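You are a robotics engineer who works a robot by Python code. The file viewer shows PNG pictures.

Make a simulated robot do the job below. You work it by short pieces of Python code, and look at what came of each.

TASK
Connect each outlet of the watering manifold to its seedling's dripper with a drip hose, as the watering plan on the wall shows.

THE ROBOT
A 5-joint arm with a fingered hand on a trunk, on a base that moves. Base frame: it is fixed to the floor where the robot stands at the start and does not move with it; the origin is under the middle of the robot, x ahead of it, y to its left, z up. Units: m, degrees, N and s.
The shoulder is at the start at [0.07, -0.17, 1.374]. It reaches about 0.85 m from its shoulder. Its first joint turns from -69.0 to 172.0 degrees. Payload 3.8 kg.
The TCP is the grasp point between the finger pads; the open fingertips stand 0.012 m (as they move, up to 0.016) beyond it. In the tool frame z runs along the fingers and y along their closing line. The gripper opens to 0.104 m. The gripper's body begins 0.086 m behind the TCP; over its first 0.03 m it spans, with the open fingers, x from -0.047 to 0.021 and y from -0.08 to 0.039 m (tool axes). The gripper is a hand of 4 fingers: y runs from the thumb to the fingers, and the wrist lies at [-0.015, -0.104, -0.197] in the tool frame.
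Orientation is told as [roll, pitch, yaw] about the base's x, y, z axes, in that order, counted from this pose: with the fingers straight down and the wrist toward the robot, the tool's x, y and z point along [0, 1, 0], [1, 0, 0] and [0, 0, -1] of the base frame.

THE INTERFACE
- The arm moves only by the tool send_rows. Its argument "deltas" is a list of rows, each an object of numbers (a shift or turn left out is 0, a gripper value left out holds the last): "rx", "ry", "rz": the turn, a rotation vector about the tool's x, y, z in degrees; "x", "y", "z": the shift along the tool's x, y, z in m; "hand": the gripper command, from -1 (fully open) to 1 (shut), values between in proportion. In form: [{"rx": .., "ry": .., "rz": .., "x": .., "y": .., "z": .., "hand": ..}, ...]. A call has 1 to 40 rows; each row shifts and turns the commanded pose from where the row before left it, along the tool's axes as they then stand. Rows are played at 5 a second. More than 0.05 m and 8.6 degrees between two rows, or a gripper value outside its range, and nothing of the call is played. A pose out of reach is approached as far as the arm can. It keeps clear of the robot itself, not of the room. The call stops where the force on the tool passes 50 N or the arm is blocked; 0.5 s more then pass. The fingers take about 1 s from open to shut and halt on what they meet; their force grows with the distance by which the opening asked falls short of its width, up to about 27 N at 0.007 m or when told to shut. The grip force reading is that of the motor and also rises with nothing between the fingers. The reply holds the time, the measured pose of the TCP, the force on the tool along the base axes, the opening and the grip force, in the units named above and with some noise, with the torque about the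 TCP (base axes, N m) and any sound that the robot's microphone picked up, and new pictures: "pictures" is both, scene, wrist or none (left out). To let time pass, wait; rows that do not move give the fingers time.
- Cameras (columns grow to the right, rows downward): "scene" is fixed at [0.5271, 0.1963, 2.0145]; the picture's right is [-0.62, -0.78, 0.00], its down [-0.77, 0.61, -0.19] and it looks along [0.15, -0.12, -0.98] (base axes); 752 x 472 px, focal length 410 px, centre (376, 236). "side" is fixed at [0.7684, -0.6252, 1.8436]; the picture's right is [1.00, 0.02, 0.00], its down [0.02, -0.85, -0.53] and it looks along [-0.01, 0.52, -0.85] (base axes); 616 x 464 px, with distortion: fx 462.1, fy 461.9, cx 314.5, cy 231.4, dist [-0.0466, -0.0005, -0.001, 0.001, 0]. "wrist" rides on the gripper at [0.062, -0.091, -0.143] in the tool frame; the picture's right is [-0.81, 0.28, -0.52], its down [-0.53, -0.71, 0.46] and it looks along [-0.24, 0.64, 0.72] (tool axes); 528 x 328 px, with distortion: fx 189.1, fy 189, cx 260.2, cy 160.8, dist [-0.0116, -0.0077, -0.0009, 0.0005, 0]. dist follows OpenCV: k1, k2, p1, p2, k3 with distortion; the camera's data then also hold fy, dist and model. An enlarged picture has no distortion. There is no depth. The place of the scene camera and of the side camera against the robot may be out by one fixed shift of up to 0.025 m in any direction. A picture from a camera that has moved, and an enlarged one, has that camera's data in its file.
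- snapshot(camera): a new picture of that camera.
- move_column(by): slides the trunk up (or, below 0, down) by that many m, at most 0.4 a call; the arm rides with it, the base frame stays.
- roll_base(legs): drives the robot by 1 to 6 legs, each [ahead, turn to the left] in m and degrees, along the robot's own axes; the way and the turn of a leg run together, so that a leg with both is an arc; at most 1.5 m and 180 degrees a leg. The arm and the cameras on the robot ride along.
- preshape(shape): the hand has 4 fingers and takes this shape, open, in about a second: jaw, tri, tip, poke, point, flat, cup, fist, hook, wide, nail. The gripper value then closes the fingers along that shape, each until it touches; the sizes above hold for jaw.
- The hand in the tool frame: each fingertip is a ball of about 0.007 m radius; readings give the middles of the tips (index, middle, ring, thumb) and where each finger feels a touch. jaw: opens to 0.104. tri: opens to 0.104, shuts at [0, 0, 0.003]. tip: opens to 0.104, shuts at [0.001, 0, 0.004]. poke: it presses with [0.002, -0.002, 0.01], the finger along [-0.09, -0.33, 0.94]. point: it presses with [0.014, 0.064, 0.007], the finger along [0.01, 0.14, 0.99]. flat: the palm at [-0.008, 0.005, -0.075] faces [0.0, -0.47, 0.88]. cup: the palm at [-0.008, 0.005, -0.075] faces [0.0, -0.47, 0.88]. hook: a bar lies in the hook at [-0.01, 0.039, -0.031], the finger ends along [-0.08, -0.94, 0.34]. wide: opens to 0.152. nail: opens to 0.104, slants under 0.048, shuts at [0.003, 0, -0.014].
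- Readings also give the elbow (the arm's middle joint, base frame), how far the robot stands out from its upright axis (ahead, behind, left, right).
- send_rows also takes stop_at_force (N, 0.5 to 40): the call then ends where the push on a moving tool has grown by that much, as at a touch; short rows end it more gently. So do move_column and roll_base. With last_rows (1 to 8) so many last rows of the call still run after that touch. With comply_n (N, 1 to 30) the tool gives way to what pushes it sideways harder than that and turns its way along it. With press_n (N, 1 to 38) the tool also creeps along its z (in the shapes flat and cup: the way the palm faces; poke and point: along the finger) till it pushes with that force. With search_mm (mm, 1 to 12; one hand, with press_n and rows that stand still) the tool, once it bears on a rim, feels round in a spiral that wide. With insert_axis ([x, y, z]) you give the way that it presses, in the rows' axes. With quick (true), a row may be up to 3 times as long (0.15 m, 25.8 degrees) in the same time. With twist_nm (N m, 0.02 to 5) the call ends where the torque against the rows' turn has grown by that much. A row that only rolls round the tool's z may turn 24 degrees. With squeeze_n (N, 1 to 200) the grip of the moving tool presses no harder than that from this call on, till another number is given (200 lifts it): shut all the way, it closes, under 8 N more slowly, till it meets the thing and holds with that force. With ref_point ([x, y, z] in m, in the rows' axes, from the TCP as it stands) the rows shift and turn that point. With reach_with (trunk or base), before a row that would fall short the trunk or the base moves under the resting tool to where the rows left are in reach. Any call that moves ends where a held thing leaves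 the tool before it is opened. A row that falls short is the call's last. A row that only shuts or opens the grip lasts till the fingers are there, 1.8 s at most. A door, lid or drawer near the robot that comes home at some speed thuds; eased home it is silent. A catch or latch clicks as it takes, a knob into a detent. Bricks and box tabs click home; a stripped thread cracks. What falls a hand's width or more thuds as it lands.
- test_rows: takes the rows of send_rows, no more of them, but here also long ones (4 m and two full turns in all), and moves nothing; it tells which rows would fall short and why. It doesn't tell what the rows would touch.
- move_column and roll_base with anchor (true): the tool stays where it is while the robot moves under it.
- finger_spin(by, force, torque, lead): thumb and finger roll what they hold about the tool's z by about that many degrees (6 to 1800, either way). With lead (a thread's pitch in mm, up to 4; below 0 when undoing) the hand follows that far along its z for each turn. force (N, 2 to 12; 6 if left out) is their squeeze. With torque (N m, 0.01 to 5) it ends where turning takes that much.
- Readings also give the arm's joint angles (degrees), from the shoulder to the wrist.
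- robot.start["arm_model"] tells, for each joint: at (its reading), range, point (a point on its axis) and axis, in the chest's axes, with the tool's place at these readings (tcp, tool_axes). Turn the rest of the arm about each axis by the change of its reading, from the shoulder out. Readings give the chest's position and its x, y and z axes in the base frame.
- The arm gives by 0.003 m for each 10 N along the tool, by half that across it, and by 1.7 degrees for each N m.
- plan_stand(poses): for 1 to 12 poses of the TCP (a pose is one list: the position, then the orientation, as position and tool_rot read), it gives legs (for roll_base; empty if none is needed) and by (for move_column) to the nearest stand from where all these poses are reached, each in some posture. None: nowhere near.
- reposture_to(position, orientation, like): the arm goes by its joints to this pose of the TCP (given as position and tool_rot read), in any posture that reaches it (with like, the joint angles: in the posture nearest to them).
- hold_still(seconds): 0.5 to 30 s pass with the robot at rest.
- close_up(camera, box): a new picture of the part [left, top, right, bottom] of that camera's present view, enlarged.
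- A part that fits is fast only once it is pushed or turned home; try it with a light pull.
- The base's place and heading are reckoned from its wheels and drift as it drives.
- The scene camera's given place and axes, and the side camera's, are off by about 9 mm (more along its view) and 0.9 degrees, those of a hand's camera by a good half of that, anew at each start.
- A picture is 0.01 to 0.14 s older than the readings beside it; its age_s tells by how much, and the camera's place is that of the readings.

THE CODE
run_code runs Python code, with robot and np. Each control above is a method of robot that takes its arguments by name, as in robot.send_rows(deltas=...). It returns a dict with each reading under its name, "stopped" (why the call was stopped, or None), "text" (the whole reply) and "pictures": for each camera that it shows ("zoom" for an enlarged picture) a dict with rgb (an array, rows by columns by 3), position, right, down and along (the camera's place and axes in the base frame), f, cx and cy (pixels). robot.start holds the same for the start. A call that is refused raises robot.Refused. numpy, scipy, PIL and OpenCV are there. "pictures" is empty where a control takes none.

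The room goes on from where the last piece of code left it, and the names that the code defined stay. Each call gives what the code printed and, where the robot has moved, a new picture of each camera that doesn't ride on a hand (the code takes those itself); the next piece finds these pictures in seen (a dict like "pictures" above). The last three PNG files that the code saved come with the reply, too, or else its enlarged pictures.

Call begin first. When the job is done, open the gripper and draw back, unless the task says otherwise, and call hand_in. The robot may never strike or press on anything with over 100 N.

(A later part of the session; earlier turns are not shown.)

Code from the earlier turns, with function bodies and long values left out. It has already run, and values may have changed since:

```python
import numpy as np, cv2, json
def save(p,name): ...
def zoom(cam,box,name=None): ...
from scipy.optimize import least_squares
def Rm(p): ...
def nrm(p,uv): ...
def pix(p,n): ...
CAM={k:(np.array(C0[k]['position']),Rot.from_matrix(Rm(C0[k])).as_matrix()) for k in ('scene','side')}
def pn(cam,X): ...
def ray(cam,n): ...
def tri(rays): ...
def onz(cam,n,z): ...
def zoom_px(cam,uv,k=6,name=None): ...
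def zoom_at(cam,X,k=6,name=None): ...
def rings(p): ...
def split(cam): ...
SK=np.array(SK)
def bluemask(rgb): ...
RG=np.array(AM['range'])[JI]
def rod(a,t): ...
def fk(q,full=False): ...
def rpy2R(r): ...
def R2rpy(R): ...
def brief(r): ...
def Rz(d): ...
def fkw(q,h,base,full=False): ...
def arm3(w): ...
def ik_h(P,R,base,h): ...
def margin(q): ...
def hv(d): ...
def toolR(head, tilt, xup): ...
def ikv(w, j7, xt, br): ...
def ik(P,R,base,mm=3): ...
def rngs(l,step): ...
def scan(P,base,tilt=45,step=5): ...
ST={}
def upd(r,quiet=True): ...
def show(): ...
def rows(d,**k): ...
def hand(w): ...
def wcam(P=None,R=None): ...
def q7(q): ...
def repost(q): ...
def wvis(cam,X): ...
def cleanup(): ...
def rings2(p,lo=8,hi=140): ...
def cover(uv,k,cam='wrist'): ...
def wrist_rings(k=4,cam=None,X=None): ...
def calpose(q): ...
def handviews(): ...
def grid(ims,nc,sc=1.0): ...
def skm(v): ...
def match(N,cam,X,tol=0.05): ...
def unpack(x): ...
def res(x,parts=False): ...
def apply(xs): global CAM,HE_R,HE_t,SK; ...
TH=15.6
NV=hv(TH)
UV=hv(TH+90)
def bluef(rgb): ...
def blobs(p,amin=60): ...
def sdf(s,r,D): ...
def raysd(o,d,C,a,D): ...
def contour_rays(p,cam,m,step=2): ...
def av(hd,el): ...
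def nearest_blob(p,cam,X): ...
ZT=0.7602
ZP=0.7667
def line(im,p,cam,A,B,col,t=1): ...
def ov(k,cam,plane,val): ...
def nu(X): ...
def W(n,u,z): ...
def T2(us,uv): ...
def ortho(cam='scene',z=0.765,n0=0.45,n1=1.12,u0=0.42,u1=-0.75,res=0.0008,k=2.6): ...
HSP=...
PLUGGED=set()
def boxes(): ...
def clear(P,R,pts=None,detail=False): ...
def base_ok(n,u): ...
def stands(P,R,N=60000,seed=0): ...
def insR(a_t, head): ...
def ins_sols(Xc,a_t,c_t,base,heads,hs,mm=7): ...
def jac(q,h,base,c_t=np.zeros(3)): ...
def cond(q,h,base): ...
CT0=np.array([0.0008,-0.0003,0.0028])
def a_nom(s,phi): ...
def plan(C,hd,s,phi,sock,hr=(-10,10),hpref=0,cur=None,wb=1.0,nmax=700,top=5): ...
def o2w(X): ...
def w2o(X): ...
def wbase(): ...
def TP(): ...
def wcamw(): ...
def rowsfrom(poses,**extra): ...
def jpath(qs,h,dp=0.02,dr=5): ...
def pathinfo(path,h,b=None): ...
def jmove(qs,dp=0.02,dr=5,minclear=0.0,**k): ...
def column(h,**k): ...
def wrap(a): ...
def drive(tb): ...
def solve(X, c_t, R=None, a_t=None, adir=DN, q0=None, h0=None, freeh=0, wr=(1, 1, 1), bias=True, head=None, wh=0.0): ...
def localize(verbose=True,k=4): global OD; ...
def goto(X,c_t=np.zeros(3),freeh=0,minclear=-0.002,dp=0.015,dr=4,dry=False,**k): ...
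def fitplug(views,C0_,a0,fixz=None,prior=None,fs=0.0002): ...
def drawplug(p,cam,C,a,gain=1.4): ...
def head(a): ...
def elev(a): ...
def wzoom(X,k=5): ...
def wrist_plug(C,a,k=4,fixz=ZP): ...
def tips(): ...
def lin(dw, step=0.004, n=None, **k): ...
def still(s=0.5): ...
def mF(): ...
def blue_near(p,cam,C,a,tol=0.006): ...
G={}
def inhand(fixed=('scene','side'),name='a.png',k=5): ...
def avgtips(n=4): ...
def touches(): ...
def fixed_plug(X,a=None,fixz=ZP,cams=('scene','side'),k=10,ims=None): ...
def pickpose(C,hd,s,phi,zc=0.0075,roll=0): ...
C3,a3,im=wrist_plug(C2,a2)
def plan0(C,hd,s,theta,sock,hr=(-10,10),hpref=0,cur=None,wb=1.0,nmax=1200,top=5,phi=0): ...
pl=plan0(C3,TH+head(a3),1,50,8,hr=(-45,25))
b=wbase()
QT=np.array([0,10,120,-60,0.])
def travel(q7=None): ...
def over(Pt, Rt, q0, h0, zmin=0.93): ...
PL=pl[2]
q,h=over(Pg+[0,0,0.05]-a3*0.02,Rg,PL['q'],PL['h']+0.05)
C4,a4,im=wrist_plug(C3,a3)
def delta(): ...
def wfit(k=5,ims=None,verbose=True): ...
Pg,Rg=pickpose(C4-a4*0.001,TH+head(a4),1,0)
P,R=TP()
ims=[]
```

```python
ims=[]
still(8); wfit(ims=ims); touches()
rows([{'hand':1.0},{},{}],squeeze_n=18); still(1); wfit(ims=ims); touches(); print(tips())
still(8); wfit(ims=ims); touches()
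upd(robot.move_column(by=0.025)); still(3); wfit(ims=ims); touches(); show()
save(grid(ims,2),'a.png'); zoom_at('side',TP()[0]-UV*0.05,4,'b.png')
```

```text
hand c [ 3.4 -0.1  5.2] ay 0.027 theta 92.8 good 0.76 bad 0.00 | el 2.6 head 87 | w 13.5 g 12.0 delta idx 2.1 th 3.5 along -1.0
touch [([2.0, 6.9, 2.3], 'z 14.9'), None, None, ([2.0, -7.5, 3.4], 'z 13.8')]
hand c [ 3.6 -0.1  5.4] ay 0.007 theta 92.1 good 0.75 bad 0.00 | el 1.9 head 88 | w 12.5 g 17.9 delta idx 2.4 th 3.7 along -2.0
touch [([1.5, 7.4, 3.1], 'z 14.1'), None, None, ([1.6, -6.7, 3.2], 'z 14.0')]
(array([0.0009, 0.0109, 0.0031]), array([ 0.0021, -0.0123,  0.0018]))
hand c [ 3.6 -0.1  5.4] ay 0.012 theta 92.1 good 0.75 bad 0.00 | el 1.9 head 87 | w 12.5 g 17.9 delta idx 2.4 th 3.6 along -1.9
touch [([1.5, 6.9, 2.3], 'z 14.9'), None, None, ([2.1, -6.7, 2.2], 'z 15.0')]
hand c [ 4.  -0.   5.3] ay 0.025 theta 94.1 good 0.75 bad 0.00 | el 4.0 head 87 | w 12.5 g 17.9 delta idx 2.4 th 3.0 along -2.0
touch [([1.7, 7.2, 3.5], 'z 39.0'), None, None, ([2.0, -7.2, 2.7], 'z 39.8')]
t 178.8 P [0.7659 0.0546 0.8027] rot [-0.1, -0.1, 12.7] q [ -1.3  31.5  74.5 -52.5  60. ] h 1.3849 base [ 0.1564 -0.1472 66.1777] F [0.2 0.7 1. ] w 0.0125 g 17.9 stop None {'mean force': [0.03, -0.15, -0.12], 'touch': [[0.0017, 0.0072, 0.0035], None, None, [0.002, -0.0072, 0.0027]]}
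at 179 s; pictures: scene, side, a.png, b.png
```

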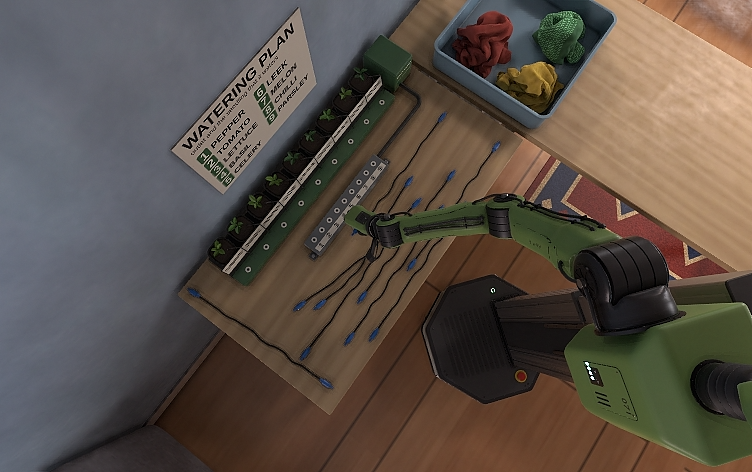

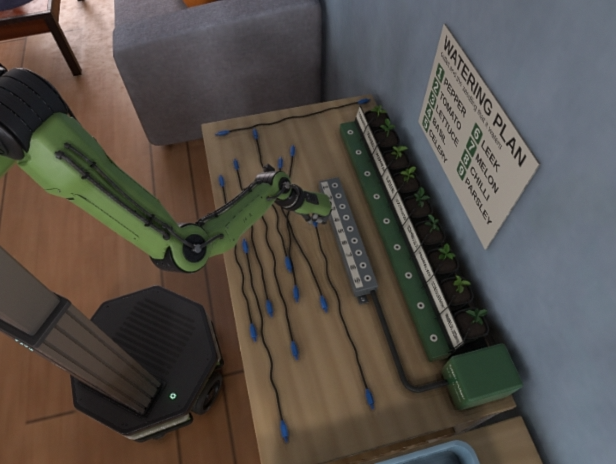

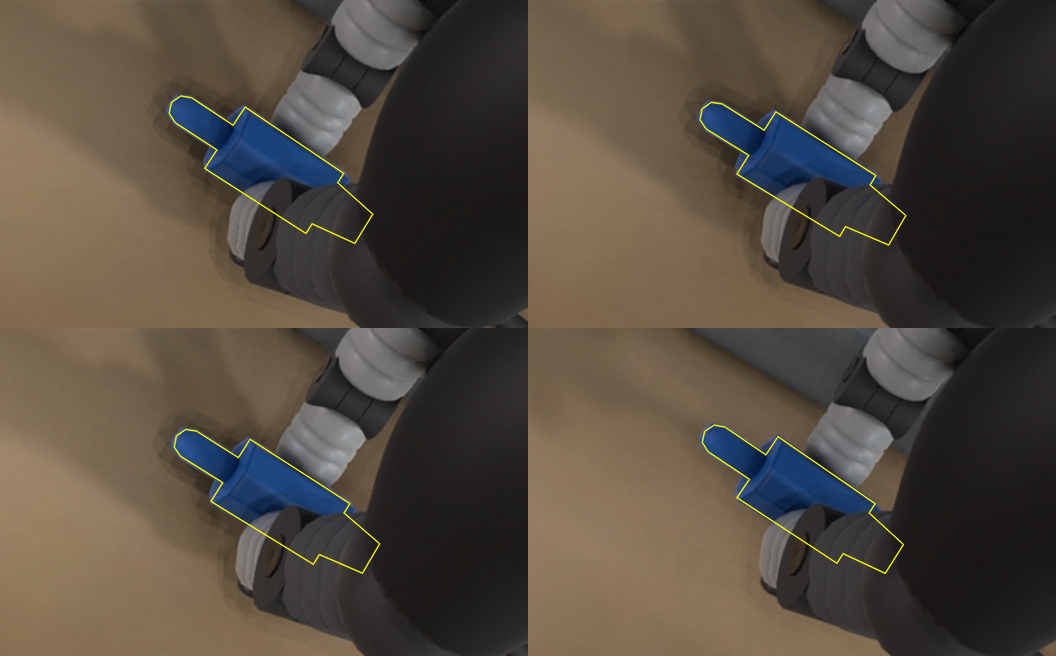

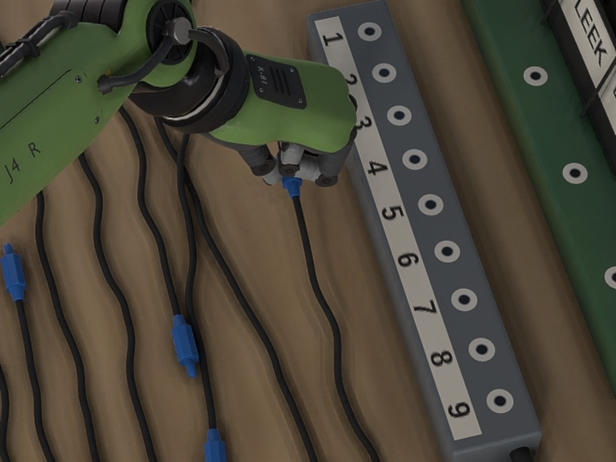

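```python
PC=np.array([0.001,0,0.003])
def solve_tilt(X,s,phi,q0,h=None):
    b=wbase(); h=ST['h'] if h is None else h; Pm,Rm_=TP(); Pf,Rf=fkw(ST['q'],ST['h'],b); dP=Pm-Pf; dR=Rm_@Rf.T
    def f(q):
        P,R=fkw(q,h,b); R=dR@R
        return np.r_[(P+dP+R@PC-X)/0.0002,R[2,1]*57,(np.arctan2(R[2,0],-R[2,2])*57.3-s*phi),(q-q0)*0.003]
    r=least_squares(f,np.clip(q0,RG[:,0]+1.01,RG[:,1]-1.01),bounds=(RG[:,0]+1,RG[:,1]-1)); return r.x,np.abs(r.fun[:5]).max()
def pivot_path(X,s,phi0,phi1,dX=np.zeros(3)):
    qs=[];q=ST['q']; n=int(np.ceil(abs(phi1-phi0)/3))
    for i,phi in enumerate(np.linspace(phi0,phi1,n+1)):
        q,e=solve_tilt(X+dX*i/n,s,phi,q); P,R,pts,_=fkw(q,ST['h'],wbase(),True); qs.append(q)
        if i%4==0 or i==n: print(round(phi),q.round(),round(e,2),'plug head',round(head(s*R[:,0])),'clear',np.round(clear(P,R,pts,True)[0],4),clear(P,R,pts,True)[1])
    return qs
r=upd(robot.move_column(by=-0.034,stop_at_force=2)); still(); print(TP()[0],mF()); touches()
P,R=TP(); X=P+R@PC; print('pinch height',X[2]-ZT)
qs=pivot_path(X+[0,0,0.002],1,0,40,-NV*0.01)
```

```text
t 181.5 P [0.7657 0.0559 0.7702] rot [-0.1, 0.0, 12.7] q [ -1.1  31.4  74.2 -52.4  59.9] h 1.3543 base [ 0.157  -0.1456 66.1777] F [-0.5 -0.5  0.8] w 0.0117 g 18.1 stop the force on the tool changed by as much as was asked; the commanded pose is now the measured one {'touch': [[0.0019, 0.0068, 0.0021], None, None, [0.0017, -0.0074, 0.0028]]}
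[0.764  0.0692 0.7702] [-0.48 -0.07  0.47]
touch [([2.6, 6.7, 2.1], 'z 7.9'), None, None, ([1.3, -6.5, 2.9], 'z 7.1')]
pinch height 0.006998259240894256
0 [ -1.  32.  75. -53.  60.] 0.0 plug head 88 clear 0.0065 (np.int64(4), np.int64(3))
11 [ -5.  33.  77. -49.  78.] 0.0 plug head 77 clear 0.0122 (np.int64(4), np.int64(3))
23 [-10.  34.  77. -37.  90.] 0.0 plug head 75 clear 0.0168 (np.int64(1), np.int64(3))
34 [-13.  35.  73. -19.  97.] 0.0 plug head 77 clear 0.014 (np.int64(6), np.int64(0))
40 [-14.  35.  69. -10. 100.] 0.0 plug head 79 clear 0.0093 (np.int64(6), np.int64(0))
at 182 s; pictures: scene, side
```

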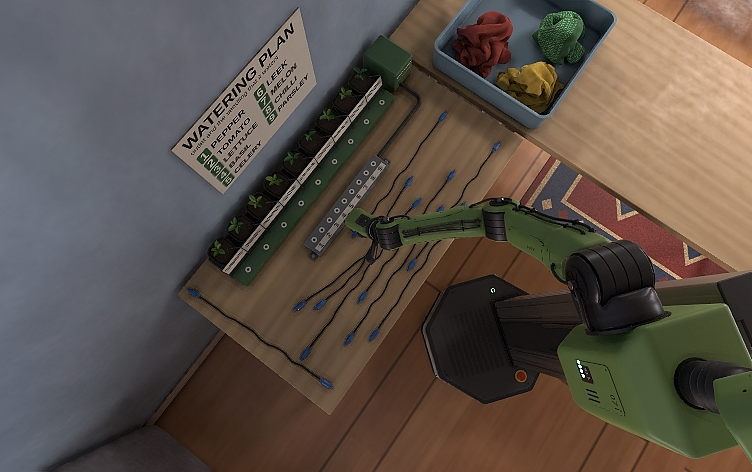

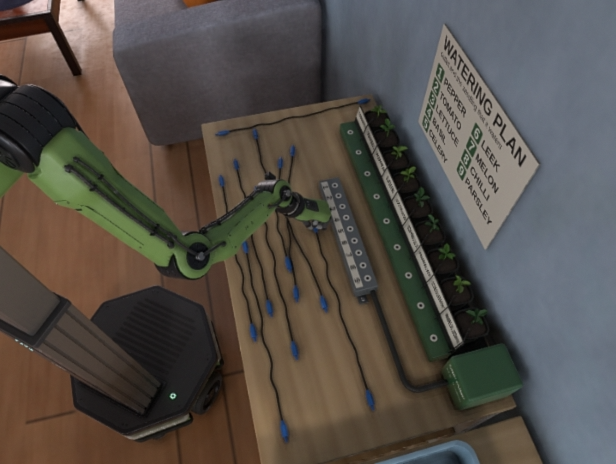

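```python
ims=[]
rows([{'hand':1.0},{},{}],squeeze_n=6); still(); wfit(ims=ims); print(mF())
qs=pivot_path(X+[0,0,0.0028],1,0,40,-NV*0.006)
for a_,b_ in ((0,5),(5,10),(10,15)):
    r=jmove(qs[a_:b_],dp=0.003,dr=2,minclear=-0.002); still(); wfit(ims=ims); P,R=TP(); print('phi %.1f pinch h %.1f'%(np.degrees(np.arctan2(R[2,0],-R[2,2])),((P+R@PC)[2]-ZT)*1000),mF()); touches()
    if ST['w']<0.009: break
save(grid(ims,2),'a.png'); zoom_at('scene',TP()[0],12,'b.png')
```

```text
hand c [ 3.3 -0.2  5.2] ay 0.037 theta 92.9 good 0.75 bad 0.00 | el 2.8 head 86 | w 12.5 g 5.7 delta idx 2.8 th 2.6 along -2.2
[0.1  0.33 1.38]
0 [ -1.  32.  75. -53.  61.] 0.0 plug head 87 clear 0.0069 (np.int64(4), np.int64(3))
11 [ -5.  33.  76. -49.  78.] 0.0 plug head 76 clear 0.0115 (np.int64(4), np.int64(3))
23 [-10.  34.  76. -37.  90.] 0.0 plug head 74 clear 0.0149 (np.int64(4), np.int64(3))
34 [-13.  35.  72. -20.  97.] 0.0 plug head 77 clear 0.0146 (np.int64(6), np.int64(0))
40 [-13.  35.  68. -10. 100.] 0.0 plug head 78 clear 0.0099 (np.int64(6), np.int64(0))
hand c [ 2.1 -0.2  5.3] ay -0.016 theta 85.0 good 0.74 bad 0.00 | el 6.4 head 77 | w 12.2 g 5.5 delta idx 1.3 th 2.6 along -1.5
phi 11.4 pinch h 11.1 [-0.02  0.37 -0.12]
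touch [([0.5, 6.7, 2.9], 'z 11.0'), None, None, ([0.8, -7.1, 3.6], 'z 10.5')]
hand c [ 2.  -0.2  5.6] ay 0.017 theta 73.9 good 0.70 bad 0.00 | el 9.5 head 74 | w 12.2 g 5.9 delta idx 1.4 th 2.6 along -1.8
phi 25.6 pinch h 11.3 [0.03 0.3  0.11]
touch [([1.3, 7.2, 3.3], 'z 11.2'), None, None, ([0.8, -7.3, 3.6], 'z 10.7')]
hand c [ 1.3 -0.1  7.1] ay -0.052 theta 66.8 good 0.72 bad 0.00 | el 16.7 head 82 | w 9.5 g 5.9 delta idx 2.6 th 3.7 along -1.6
phi 39.9 pinch h 10.8 [-0.55  0.39  0.98]
touch [([0.6, 5.8, 3.6], 'z 10.1'), None, None, ([1.5, -6.8, 3.3], 'z 11.0')]
at 192 s; pictures: scene, side, a.png, b.png
```

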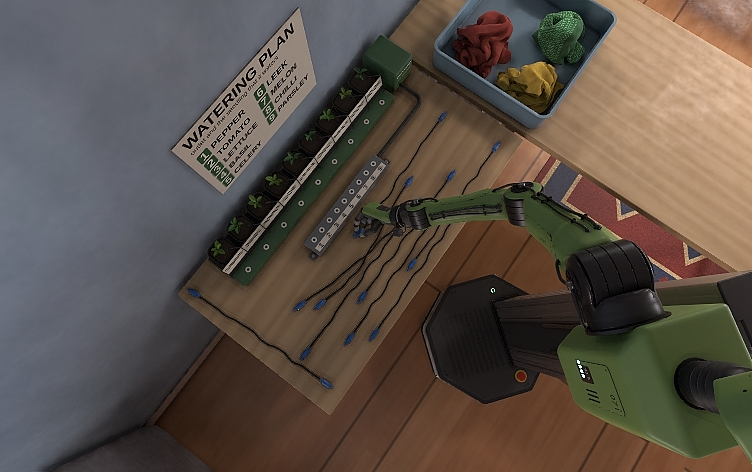

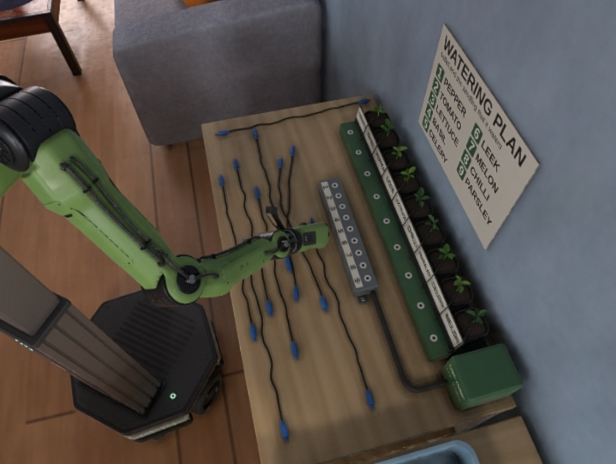

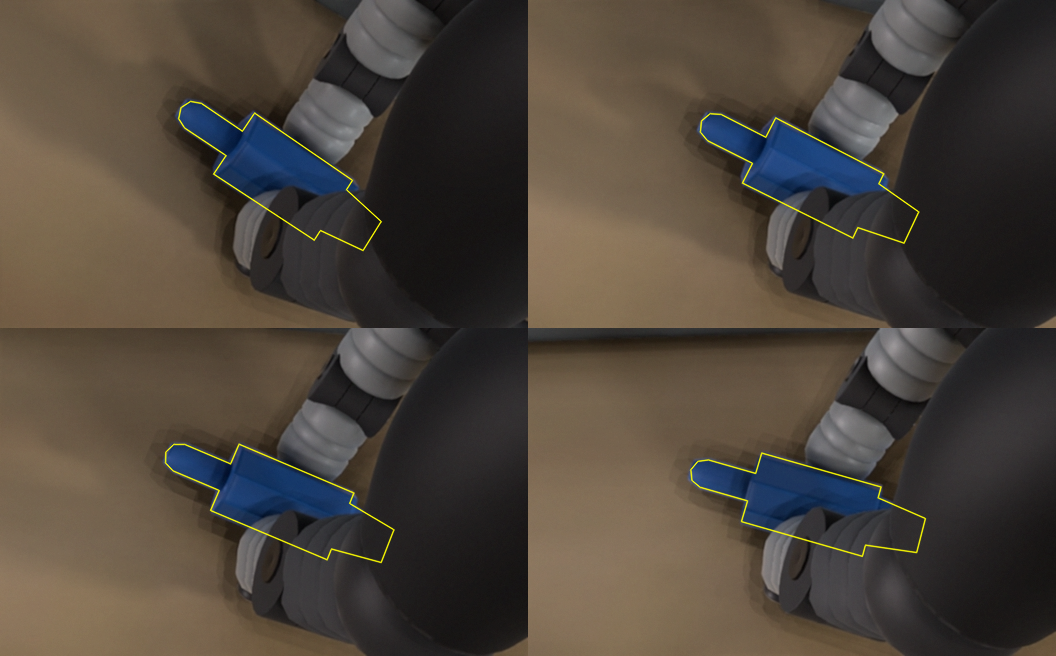

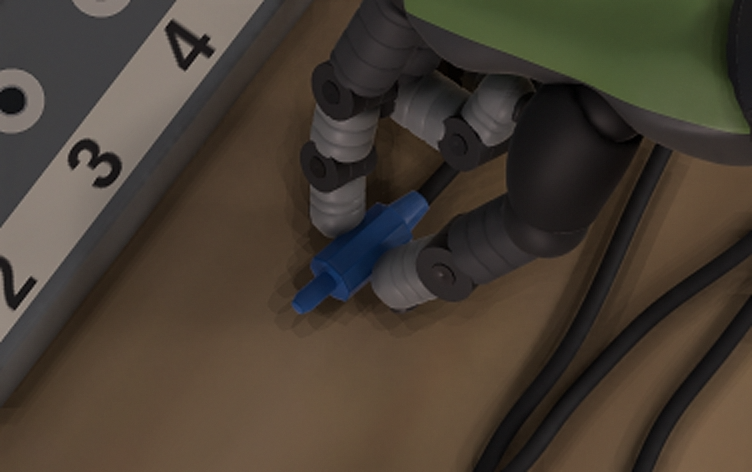

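```python
ims=[]
for X in (W(.76,.15,ZP),W(.712,.11,ZP),W(.622,.02,ZP),W(.66,-.234,ZP)):
    cam=wcamw(); print(wvis(cam,X))
    cam,p=wzoom(X,14); ims.append(np.clip(p['rgb']*2.2,0,255).astype(np.uint8))
for X in (W(.56,-.635,ZP),W(.622,-.465,ZP)):
    p=zoom_at('side',X,18); ims.append(np.clip(p['rgb'][66:394,44:572]*2.0,0,255).astype(np.uint8))
save(grid(ims,3),'a.png')
```

```text
(array([ True]), array([[ 23.8422, 191.2074]]))
(array([False]), array([[ 11.9215, 230.4388]]))
(array([False]), array([[-12.564 , 374.6892]]))
(array([False]), array([[407.8192, 333.7733]]))
at 192 s; pictures: a.png
```

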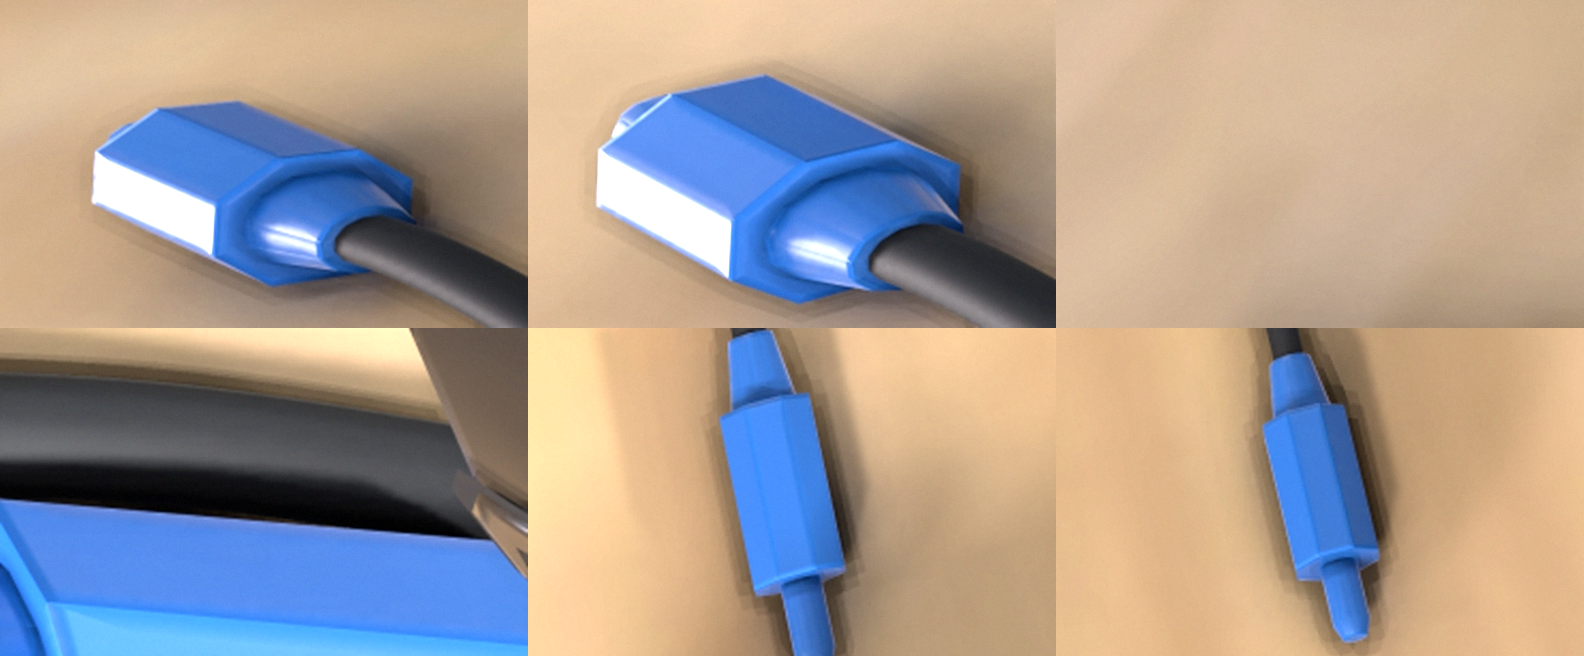

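```python
rows([{'hand':hand(0.024)},{},{}]); column(ST['h']+0.1); still()
Cl,al=fixed_plug(W(.745,-.137,ZP),UV)
Cr,ar=fixed_plug(W(.755,-.615,ZP),-UV)
HSP[19]=[0.061,-0.095,-0.152,.018]
for phi in (58,):
    pl=plan(Cr,TH+head(ar),-1,phi,8,hr=(-20,45),hpref=15,nmax=1500)
    plan(Cr,TH+head(ar),-1,phi,15,hr=(-20,45),hpref=15,nmax=1500)
    P,R=pickpose(Cr,TH+head(ar),-1,phi,zc=0.0085); print(clear(P,R,None,True), nu(P+R@HSP[19,:3]))
cleanup()
```

```text
plug [ 0.749  -0.1357  0.7667] head 86.8 el -0.1 good 0.75 bad 0.00 ['scene', 'side']
plug [ 0.7607 -0.6178  0.7668] head -91.0 el 0.1 good 0.84 bad 0.00 ['scene', 'side']
cost 1.80 base n,u [ 0.009 -0.224] hd 44 h 1.13 q [ -8.  65.  62. -62.  29.] | H 17 h 1.13 q [ 24.  48.  70. -81. 113.] cond 0.15 0.35 clear 0.006 0.018
cost 1.85 base n,u [ 0.048 -0.161] hd 36 h 1.12 q [ -9.  66.  68. -61.  27.] | H 15 h 1.12 q [ 23.  46.  80. -85. 111.] cond 0.13 0.39 clear 0.006 0.018
cost 1.87 base n,u [-0.003 -0.273] hd 51 h 1.16 q [-11.  63.  59. -63.  35.] | H 17 h 1.16 q [ 23.  49.  64. -78. 118.] cond 0.12 0.33 clear 0.006 0.018
cost 1.89 base n,u [-0.046 -0.285] hd 54 h 1.14 q [ -1.  64.  46. -58.  28.] | H 19 h 1.14 q [ 31.  52.  51. -71. 112.] cond 0.20 0.26 clear 0.006 0.018
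cost 1.91 base n,u [ 0.003 -0.274] hd 47 h 1.13 q [ -7.  64.  67. -69.  30.] | H 22 h 1.13 q [ 25.  47.  70. -80. 111.] cond 0.17 0.35 clear 0.006 0.018
cost 2.09 base n,u [ 0.115 -0.291] hd 56 h 1.24 q [-40.  61.  78. -73.  63.] | H 12 h 1.24 q [ 15.  49.  56. -72. 131.] cond 0.12 0.31 clear 0.006 0.016
cost 2.14 base n,u [ 0.1   -0.243] hd 53 h 1.23 q [-38.  63.  73. -66.  60.] | H 12 h 1.23 q [ 18.  50.  51. -67. 126.] cond 0.10 0.27 clear 0.006 0.016
cost 2.15 base n,u [ 0.128 -0.303] hd 56 h 1.24 q [-42.  61.  82. -77.  64.] | H 11 h 1.24 q [ 13.  49.  60. -76. 133.] cond 0.13 0.29 clear 0.006 0.017
cost 2.18 base n,u [ 0.092 -0.319] hd 61 h 1.25 q [-36.  58.  70. -71.  62.] | H 15 h 1.25 q [ 18.  50.  43. -63. 130.] cond 0.12 0.25 clear 0.006 0.015
cost 2.20 base n,u [ 0.112 -0.272] hd 56 h 1.24 q [-41.  61.  75. -69.  64.] | H 9 h 1.24 q [ 16.  50.  52. -71. 133.] cond 0.13 0.30 clear 0.006 0.018
(np.float64(0.006792203802122096), (np.int64(0), np.int64(0))) [ 0.669  -0.4529  0.7997]
at 196 s; pictures: scene, side, 376_zoom.png, 377_zoom.png, 378_zoom.png
```

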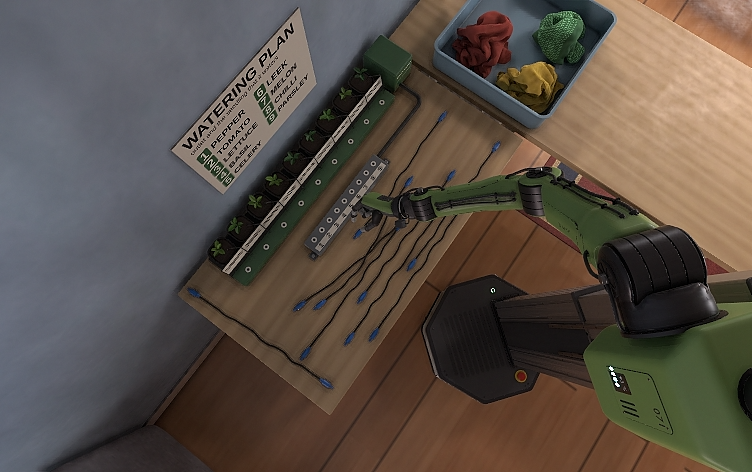

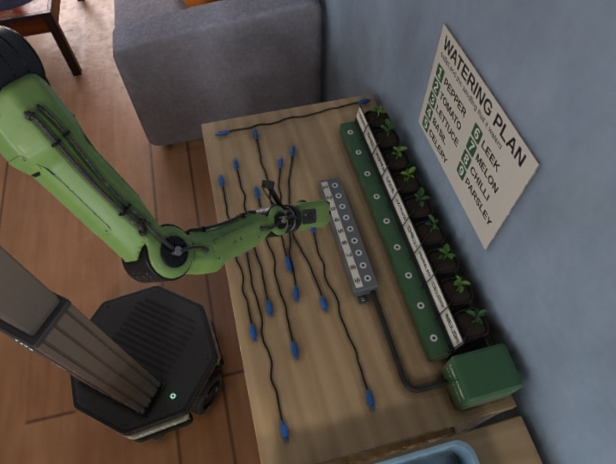

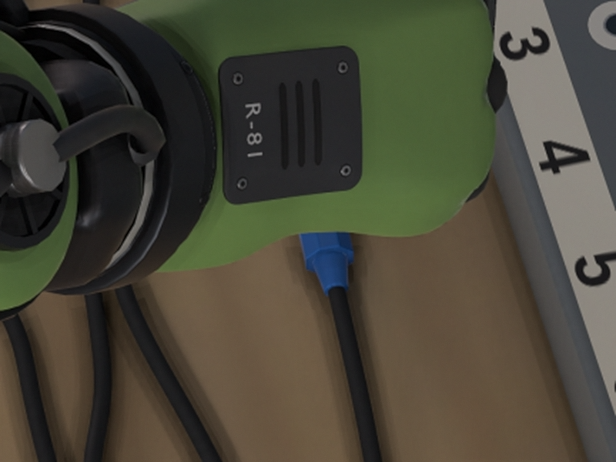

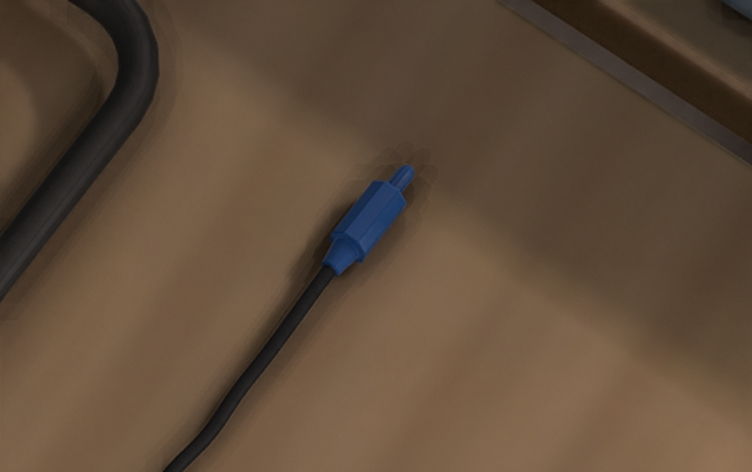

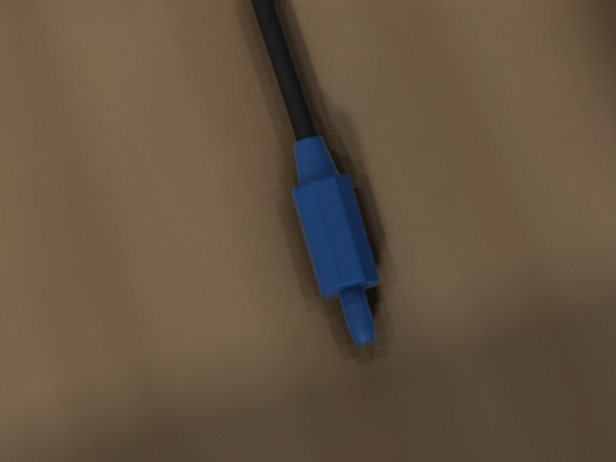

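```python
def noimg(): save(np.zeros((8,8,3),np.uint8),'z.png')
PL=pl[0]; PHI=58
travel(); drive(PL['base'])
Pg,Rg=pickpose(Cr,TH+head(ar),-1,PHI,zc=0.0085)
q,h=over(Pg+[0,0,0.035]-ar*0.035,Rg,PL['q'],PL['h']+0.035); still(); localize(); column(h); still(); show()
C4,a4,im=wrist_plug(Cr,ar); save(im,'a.png'); save(robot.snapshot(camera='wrist')['pictures']['wrist'],'b.png'); cleanup()
```

```text
legs [[0.0, -28.833], [-0.114, 0.0], [0.0, 21.606]]
loc 1 of 1 shift [ 0.0013 -0.0014 -0.1307] rms 0.0 pose fix [ 0.0005 -0.0006  0.0005] [0.0001 0.0002 0.0001] OD [ 0.0012 -0.0012  0.8705]
t 216.9 P [ 0.8833 -0.3679  0.8089] rot [-58.1, -0.1, 13.7] q [ -7.   64.8  69.2 -69.7  28.7] h 1.1574 base [ 0.066  -0.2151 59.2033] F [-0.5  0.4  0.1] w 0.0224 g 0.0 stop None {'mean force': [0.1, 0.0, -0.1]}
wrist plug [ 0.764  -0.6209  0.7667] head -90.2 el 0.0 good 0.62 bad 0.00 moved [ 3.2731 -3.1192 -0.0634]
at 217 s; pictures: scene, side, a.png, b.png
```

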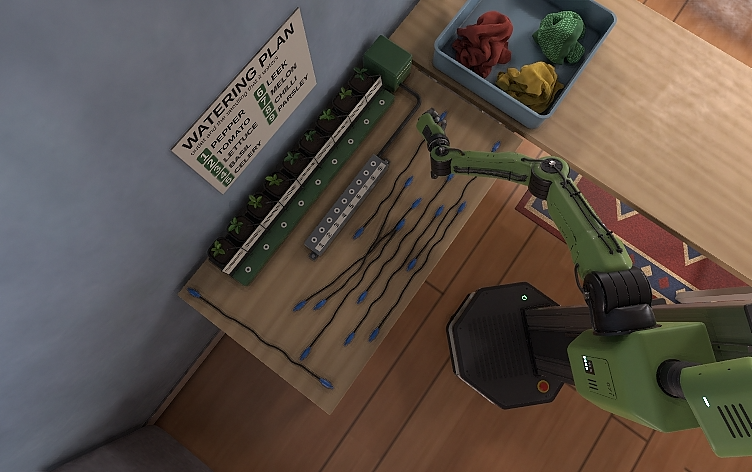

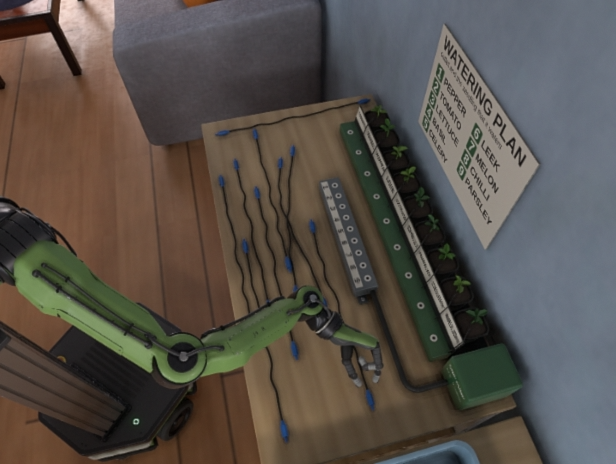

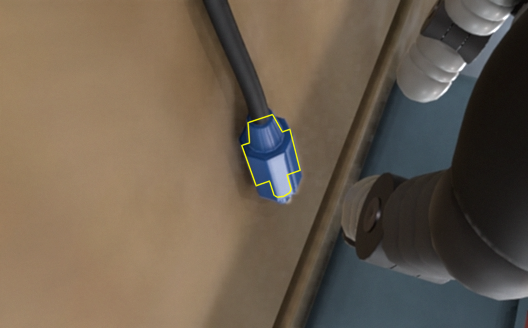

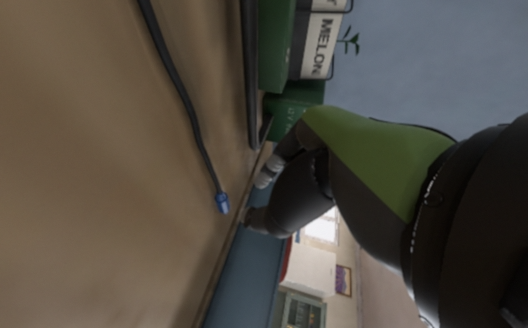

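```python
from scipy.ndimage import binary_fill_holes
def blobs(p,amin=60):
    rgb=p['rgb']; f=bluef(rgb); g=cv2.GaussianBlur(rgb.astype(np.float32),(0,0),0.6); bg=(g[...,2]-g[...,1])/(g[...,2]+g[...,1]+12)
    m=(((f>0.22)&(bg>0.15))|((f>0.1)&(bg>0.08)&(g[...,2]>140))).astype(np.uint8)
    m=binary_fill_holes(cv2.morphologyEx(m,cv2.MORPH_CLOSE,np.ones((3,3),np.uint8))).astype(np.uint8)
    n,l,st,ce=cv2.connectedComponentsWithStats(m); out=[]
    for i in range(1,n):
        if st[i,4]>=amin:
            mm=l==i
            if (bg[mm]>0.24).mean()<0.25: continue
            x,y,w,h,_=st[i]; out.append(dict(m=mm,c=ce[i],a=st[i,4],edge=(x==0 or y==0 or x+w==m.shape[1] or y+h==m.shape[0])))
    return out
def lookpose(qref,h,zmin=0.95,N=2500):
    rng=np.random.default_rng(3); b=wbase(); free=[i for i in range(18) if i not in PLUGGED]; best=None
    for _ in range(N):
        q=np.clip(qref+rng.normal(size=5)*[18,14,18,30,45],RG[:,0]+6,RG[:,1]-6)
        P,R,pts,_a=fkw(q,h,b,True)
        if P[2]<zmin: continue
        cam=wcam(P,R)
        if cam[0][2]<zmin: continue
        v,uv=wvis(cam,SK[free]); d=SK[free]-cam[0]; L=np.linalg.norm(d,axis=1); v&=(L<0.48)&(-d[:,2]/L>0.5)
        sc=min(v.sum(),8)-np.abs((q-qref)/[40,40,40,60,70]).sum()
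        if v.sum() and (best is None or sc>best[0]) and clear(P,R,pts)>0.06: best=(sc,q,v.sum())
    return best
column(ST['h']+0.17); qback=ST['q'].copy()
lp=lookpose(ST['q'],ST['h']); print(lp)
jmove([lp[1]],dp=0.03,dr=7,minclear=0.04); still(); localize()
jmove([qback],dp=0.03,dr=7,minclear=0.04); column(ST['h']-0.17); still()
C4,a4,im=wrist_plug(Cr,ar); save(im,'a.png')
def drawtips(p,cam,im=None):
    im=np.clip(p['rgb']*1.5,0,255).astype(np.uint8) if im is None else im; P,R=TP(); o=(CAM[cam] if isinstance(cam,str) else cam)[0]
    for t,r in zip(tips(),(0.0065,0.0075)):
        X=P+R@t; u=pix(p,pn(cam,X))[0]; cv2.circle(im,tuple(np.round(u*16).astype(int)),int(16*r*p['f']/np.linalg.norm(X-o)),(255,0,0),1,cv2.LINE_AA,4)
    return im
Pg,Rg=pickpose(Cr,TH+head(ar),-1,PHI,zc=0.0085)
goto(Pg+[0,0,0.012],R=Rg,freeh=0.1); still(); goto(Pg+[0,0,0.012],R=Rg); still(); print(nu(TP()[0]-Pg)*1000, ST['r']['tool_rot']); show()
ims=[]
for c in CAM: p=zoom_at(c,Cr,12); ims.append(drawtips(p,c,drawplug(p,c,Cr,ar)))
save(grid(ims,2),'b.png'); cleanup()
```

```text
(np.float64(7.048779311326517), array([ -2.5798,  59.3156,  89.2754, -63.6798,  22.4614]), np.int64(9))
loc 10 of 10 shift [-0.0006  0.0009 -0.0978] rms 1.83 pose fix [-0.0002  0.0004  0.2644] [-0.0869 -0.1115  0.0003] OD [ 0.0009 -0.0001  0.7727]
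Traceback (most recent call last):
  File "code45", line 30, in <module>
    C4,a4,im=wrist_plug(Cr,ar); save(im,'a.png')
             ~~~~~~~~~~^^^^^^^
  File "code23", line 38, in wrist_plug
    cam,p=wzoom(C,k); b=nearest_blob(p,cam,C); Cg=onz(cam,nrm(p,b['c'])[0],C[2])
                        ~~~~~~~~~~~~^^^^^^^^^
  File "code17", line 30, in nearest_blob
    uv=pix(p,pn(cam,X))[0]; bs=blobs(p); return min(bs,key=lambda b:np.linalg.norm(b['c']-uv))
                                                ~~~^^^^^^^^^^^^^^^^^^^^^^^^^^^^^^^^^^^^^^^^^^^
ValueError: min() iterable argument is empty
at 227 s; pictures: scene, side, 396_zoom.png, 397_zoom.png, 401_zoom.png
```

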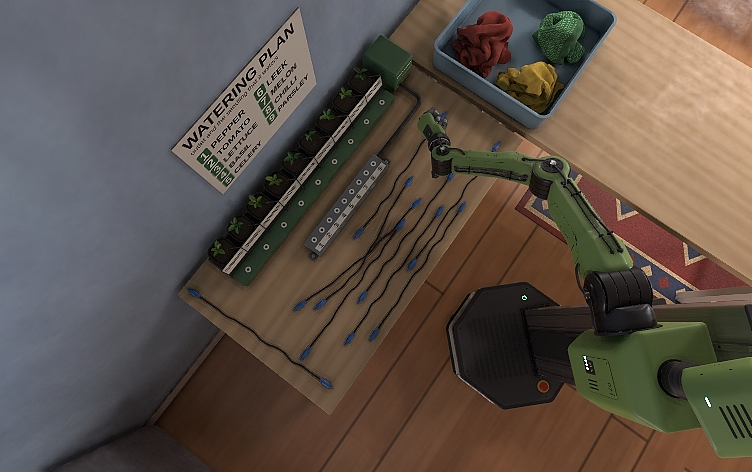

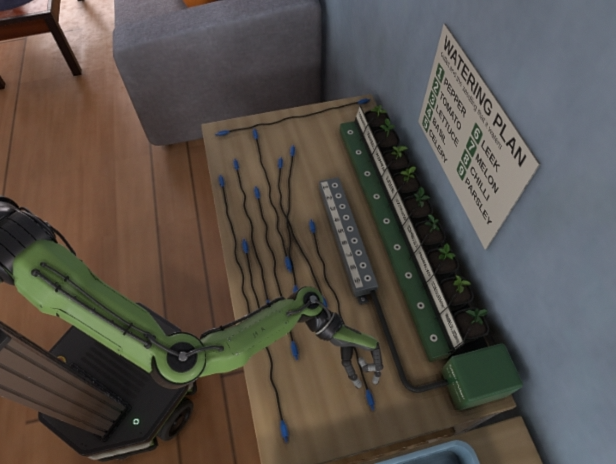

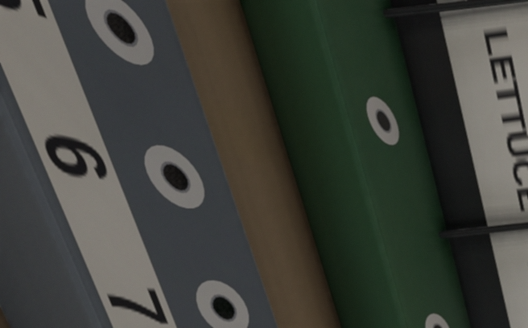

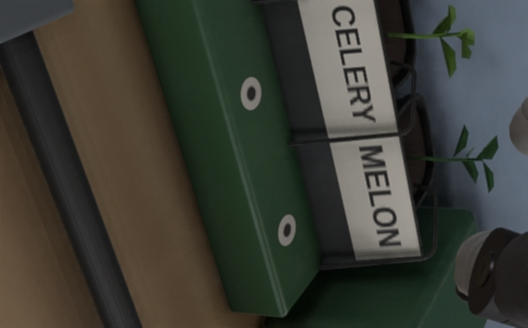

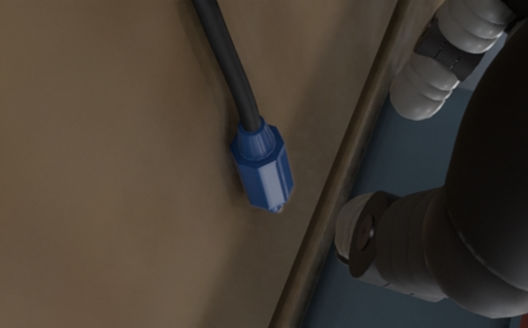

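```python
cam,p=wzoom(Cr,4); rgb=p['rgb']; print(rgb[170:200:6,240:296:5].reshape(-1,3).tolist()); print(rgb[130,250],rgb[300,340],rgb[150,385],rgb[100,410],rgb[80,235])
def drawtips(p,cam,im=None):
    im=np.clip(p['rgb']*1.5,0,255).astype(np.uint8) if im is None else im; P,R=TP(); o=(CAM[cam] if isinstance(cam,str) else cam)[0]
    for t,r in zip(tips(),(0.0065,0.0075)):
        X=P+R@t; u=pix(p,pn(cam,X))[0]; cv2.circle(im,tuple(np.round(u*16).astype(int)),int(16*r*p['f']/np.linalg.norm(X-o)),(255,0,0),1,cv2.LINE_AA,4)
    return im
Pg,Rg=pickpose(Cr,TH+head(ar),-1,PHI,zc=0.0085)
goto(Pg+[0,0,0.012],R=Rg,freeh=0.1); still(); goto(Pg+[0,0,0.012],R=Rg); still(); print(nu(TP()[0]-Pg)*1000, ST['r']['tool_rot']); show()
ims=[]
for c in CAM: p=zoom_at(c,Cr,12); ims.append(drawtips(p,c,drawplug(p,c,Cr,ar)))
save(grid(ims,2),'b.png'); cleanup()
```

```text
[[33, 44, 67], [30, 49, 80], [32, 50, 81], [29, 51, 84], [91, 103, 131], [113, 122, 144], [113, 121, 141], [111, 120, 144], [58, 74, 106], [30, 53, 88], [60, 63, 77], [71, 62, 51], [41, 41, 49], [30, 46, 77], [30, 48, 79], [28, 48, 81], [62, 79, 111], [114, 122, 144], [116, 123, 145], [114, 122, 143], [35, 54, 87], [38, 57, 91], [35, 52, 81], [74, 63, 53], [31, 26, 23], [30, 44, 70], [30, 48, 79], [28, 47, 78], [28, 51, 85], [104, 114, 137], [116, 124, 145], [117, 125, 145], [60, 74, 104], [59, 74, 106], [30, 52, 88], [75, 65, 55], [37, 29, 23], [37, 42, 56], [29, 46, 76], [29, 48, 78], [25, 47, 79], [93, 105, 131], [115, 123, 143], [115, 124, 143], [109, 118, 142], [72, 87, 119], [40, 57, 89], [76, 66, 55], [48, 39, 30], [50, 43, 40], [29, 44, 71], [27, 45, 75], [26, 45, 75], [56, 73, 104], [112, 121, 142], [115, 123, 145], [119, 127, 147], [39, 57, 90], [77, 75, 80], [71, 61, 50]]
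[27 30 35] [40 50 55] [37 45 52] [71 69 67] [41 40 42]
[ 0.9801  0.8919 12.5825] [-57.5, -0.1, 13.9]
t 230.1 P [ 0.8931 -0.3993  0.7835] rot [-57.5, -0.1, 13.9] q [ -7.9  64.5  62.2 -62.   29.5] h 1.151 base [ 0.0668 -0.2161 59.2033] F [-0.2 -0.5  0.5] w 0.0224 g 0.0 stop None {'mean force': [0.35, -0.04, -0.14]}
at 230 s; pictures: scene, side, b.png
```

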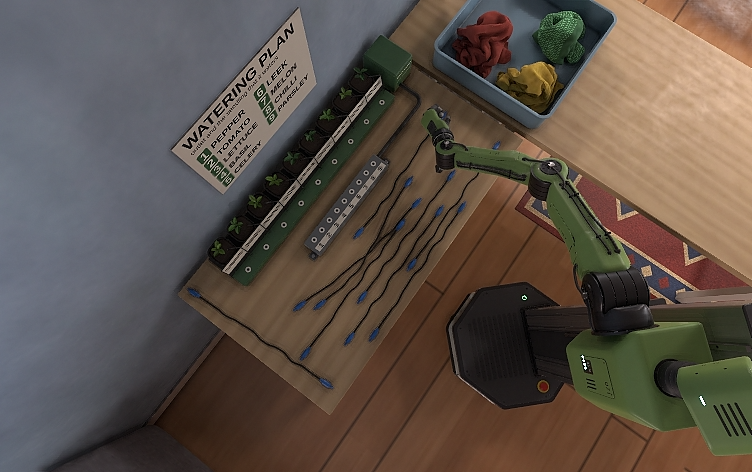

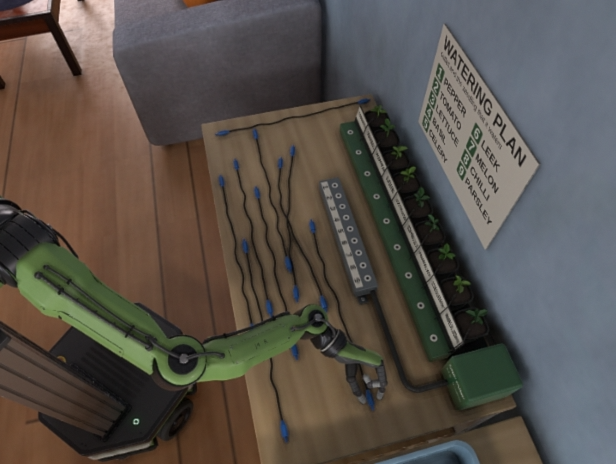

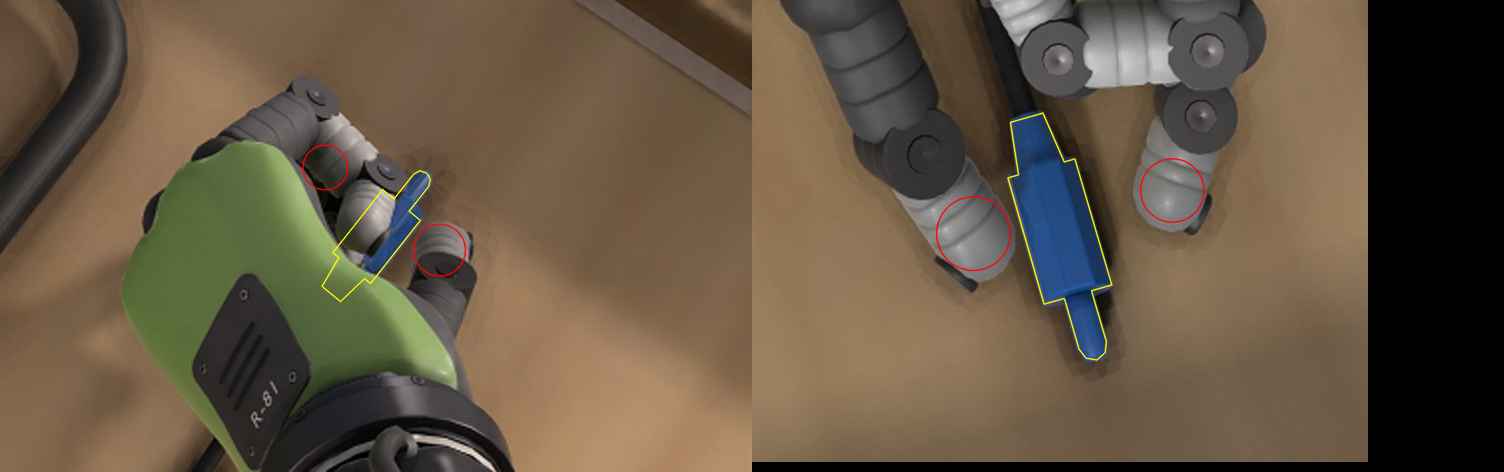

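```python
def blobs(p,amin=60):
    g=cv2.GaussianBlur(p['rgb'].astype(np.float32),(0,0),0.6); r_,g_,b_=g[...,0],g[...,1],g[...,2]
    f=(b_-r_)/(b_+r_+12); bg=(b_-g_)/(b_+g_+12)
    core=((f>0.22)&(bg>0.13)).astype(np.uint8); weak=(f>0.085)&(bg>0.05)&(b_-r_>20)&(b_>85)
    n,l,st,ce=cv2.connectedComponentsWithStats(cv2.morphologyEx(core,cv2.MORPH_CLOSE,np.ones((3,3),np.uint8))); out=[]; m=np.zeros_like(core)
    for i in range(1,n):
        if st[i,4]<12: continue
        mm=(l==i)
        if (bg[mm]>0.18).mean()<0.25: continue
        hull=np.zeros_like(core); cv2.fillConvexPoly(hull,cv2.convexHull(np.argwhere(mm)[:,::-1].astype(np.int32)),1)
        m|=(mm|(weak&(cv2.dilate(hull,np.ones((5,5),np.uint8))>0))).astype(np.uint8)
    m=binary_fill_holes(m).astype(np.uint8); n,l,st,ce=cv2.connectedComponentsWithStats(m)
    for i in range(1,n):
        if st[i,4]>=amin:
            x,y,w,h,_=st[i]; out.append(dict(m=l==i,c=ce[i],a=st[i,4],edge=(x==0 or y==0 or x+w==m.shape[1] or y+h==m.shape[0])))
    return out
goto(Pg+[0,0,0.010]-NV*0.001,R=Rg); still()
r=upd(robot.move_column(by=-0.015,stop_at_force=3)); still(); print(nu(TP()[0]-Pg)*1000,mF(),tips()); touches()
r=upd(robot.move_column(by=-0.001)); still(); print(nu(TP()[0]-Pg)*1000,mF(),tips()); touches()
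r=rows([{'hand':hand(0.016)},{'hand':1.0},{},{}],squeeze_n=5); show(); touches()
P,R=TP(); G['c']=R.T@(Cr-P); G['a']=R.T@ar; print(G); ims=[]; wfit(ims=ims); s1=zoom_at('side',Cr,12)
rows([{'hand':1.0},{},{}],squeeze_n=12); still(); wfit(ims=ims); touches(); print(mF())
upd(robot.move_column(by=0.006)); still(2); wfit(ims=ims); touches()
rows([{'hand':1.0},{},{}],squeeze_n=18); still(4); wfit(ims=ims); touches()
save(grid(ims,2),'a.png'); save(grid([s1,zoom_at('side',Cr,12)],2),'b.png')
```

```text
t 232.6 P [ 0.8905 -0.4019  0.7694] rot [-57.5, 0.1, 14.0] q [ -8.5  64.3  62.3 -61.8  30.1] h 1.1422 base [ 0.0647 -0.2161 59.2033] F [-0.2  0.3  0.7] w 0.0224 g 0.2 stop the force on the tool changed by as much as was asked; the commanded pose is now the measured one {'touch': [None, None, None, [0.0031, -0.0224, 0.0121]]}
[-2.321  -1.0273 -1.6175] [0.47 0.62 1.26] (array([0.0001, 0.0195, 0.004 ]), array([ 0.0004, -0.0198,  0.0028]))
touch [([4.0, 20.8, 12.5], 'z -1.0'), None, None, ([2.9, -22.8, 11.1], 'z 0.7')]
[-2.2186 -0.6406 -1.9175] [-0.34  0.72  2.8 ] (array([0.0001, 0.0198, 0.0026]), array([-0.0009, -0.0209,  0.0028]))
touch [([3.4, 20.4, 12.4], 'z -0.8'), None, None, ([2.9, -22.4, 11.6], 'z 0.2')]
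t 235.7 P [ 0.8905 -0.4016  0.7693] rot [-57.4, 0.0, 14.0] q [ -8.5  64.3  62.3 -61.6  30.1] h 1.1422 base [ 0.0644 -0.216  59.2082] F [0.6 0.4 2.7] w 0.0179 g 4.7 stop None {'mean force': [0.55, 0.32, 2.56], 'touch': [[0.0024, 0.0119, 0.008], None, None, [0.0013, -0.0078, 0.0047]], "joints allow a turn about the tool's z of": [0.0, 0.0]}
touch [([2.4, 11.9, 8.0], 'z 2.8'), None, None, ([1.3, -7.8, 4.7], 'z 5.5')]
{'c': array([0.0015, 0.0018, 0.0024]), 'a': array([-0.5398, -0.0035,  0.8418]), 'good': 0.7183098591549296, 'bad': 0.0}
hand c [ 1.3 -0.   0.7] ay 0.027 theta -32.5 good 0.51 bad 0.00 | el -0.1 head -89 | w 17.9 g 4.7 delta idx -0.6 th 0.7 along 2.4
hand c [ 1.6 -0.   0.4] ay 0.018 theta -32.6 good 0.53 bad 0.00 | el 0.1 head -90 | w 14.1 g 11.7 delta idx -1.6 th 0.6 along 3.5
touch [([2.1, 11.2, 5.6], 'z 5.3'), None, None, ([-1.0, -3.5, 2.2], 'z 9.8')]
[1.35 0.08 4.15]
hand c [ 1.7 -0.   1.1] ay 0.027 theta -32.9 good 0.50 bad 0.00 | el 0.4 head -89 | w 14.9 g 5.2 delta idx -0.4 th 0.2 along 1.3
touch [([0.9, 8.0, 2.3], 'z 11.4'), None, None, ([1.0, -5.1, 1.9], 'z 11.6')]
hand c [ 1.2 -0.   1.1] ay 0.029 theta -33.4 good 0.52 bad 0.00 | el 0.9 head -89 | w 14.2 g 8.4 delta idx -0.8 th -0.1 along 1.8
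touch [([1.7, 8.2, 3.7], 'z 9.9'), None, None, ([0.6, -4.8, 2.1], 'z 11.8')]
at 245 s; pictures: scene, side, a.png, b.png
```

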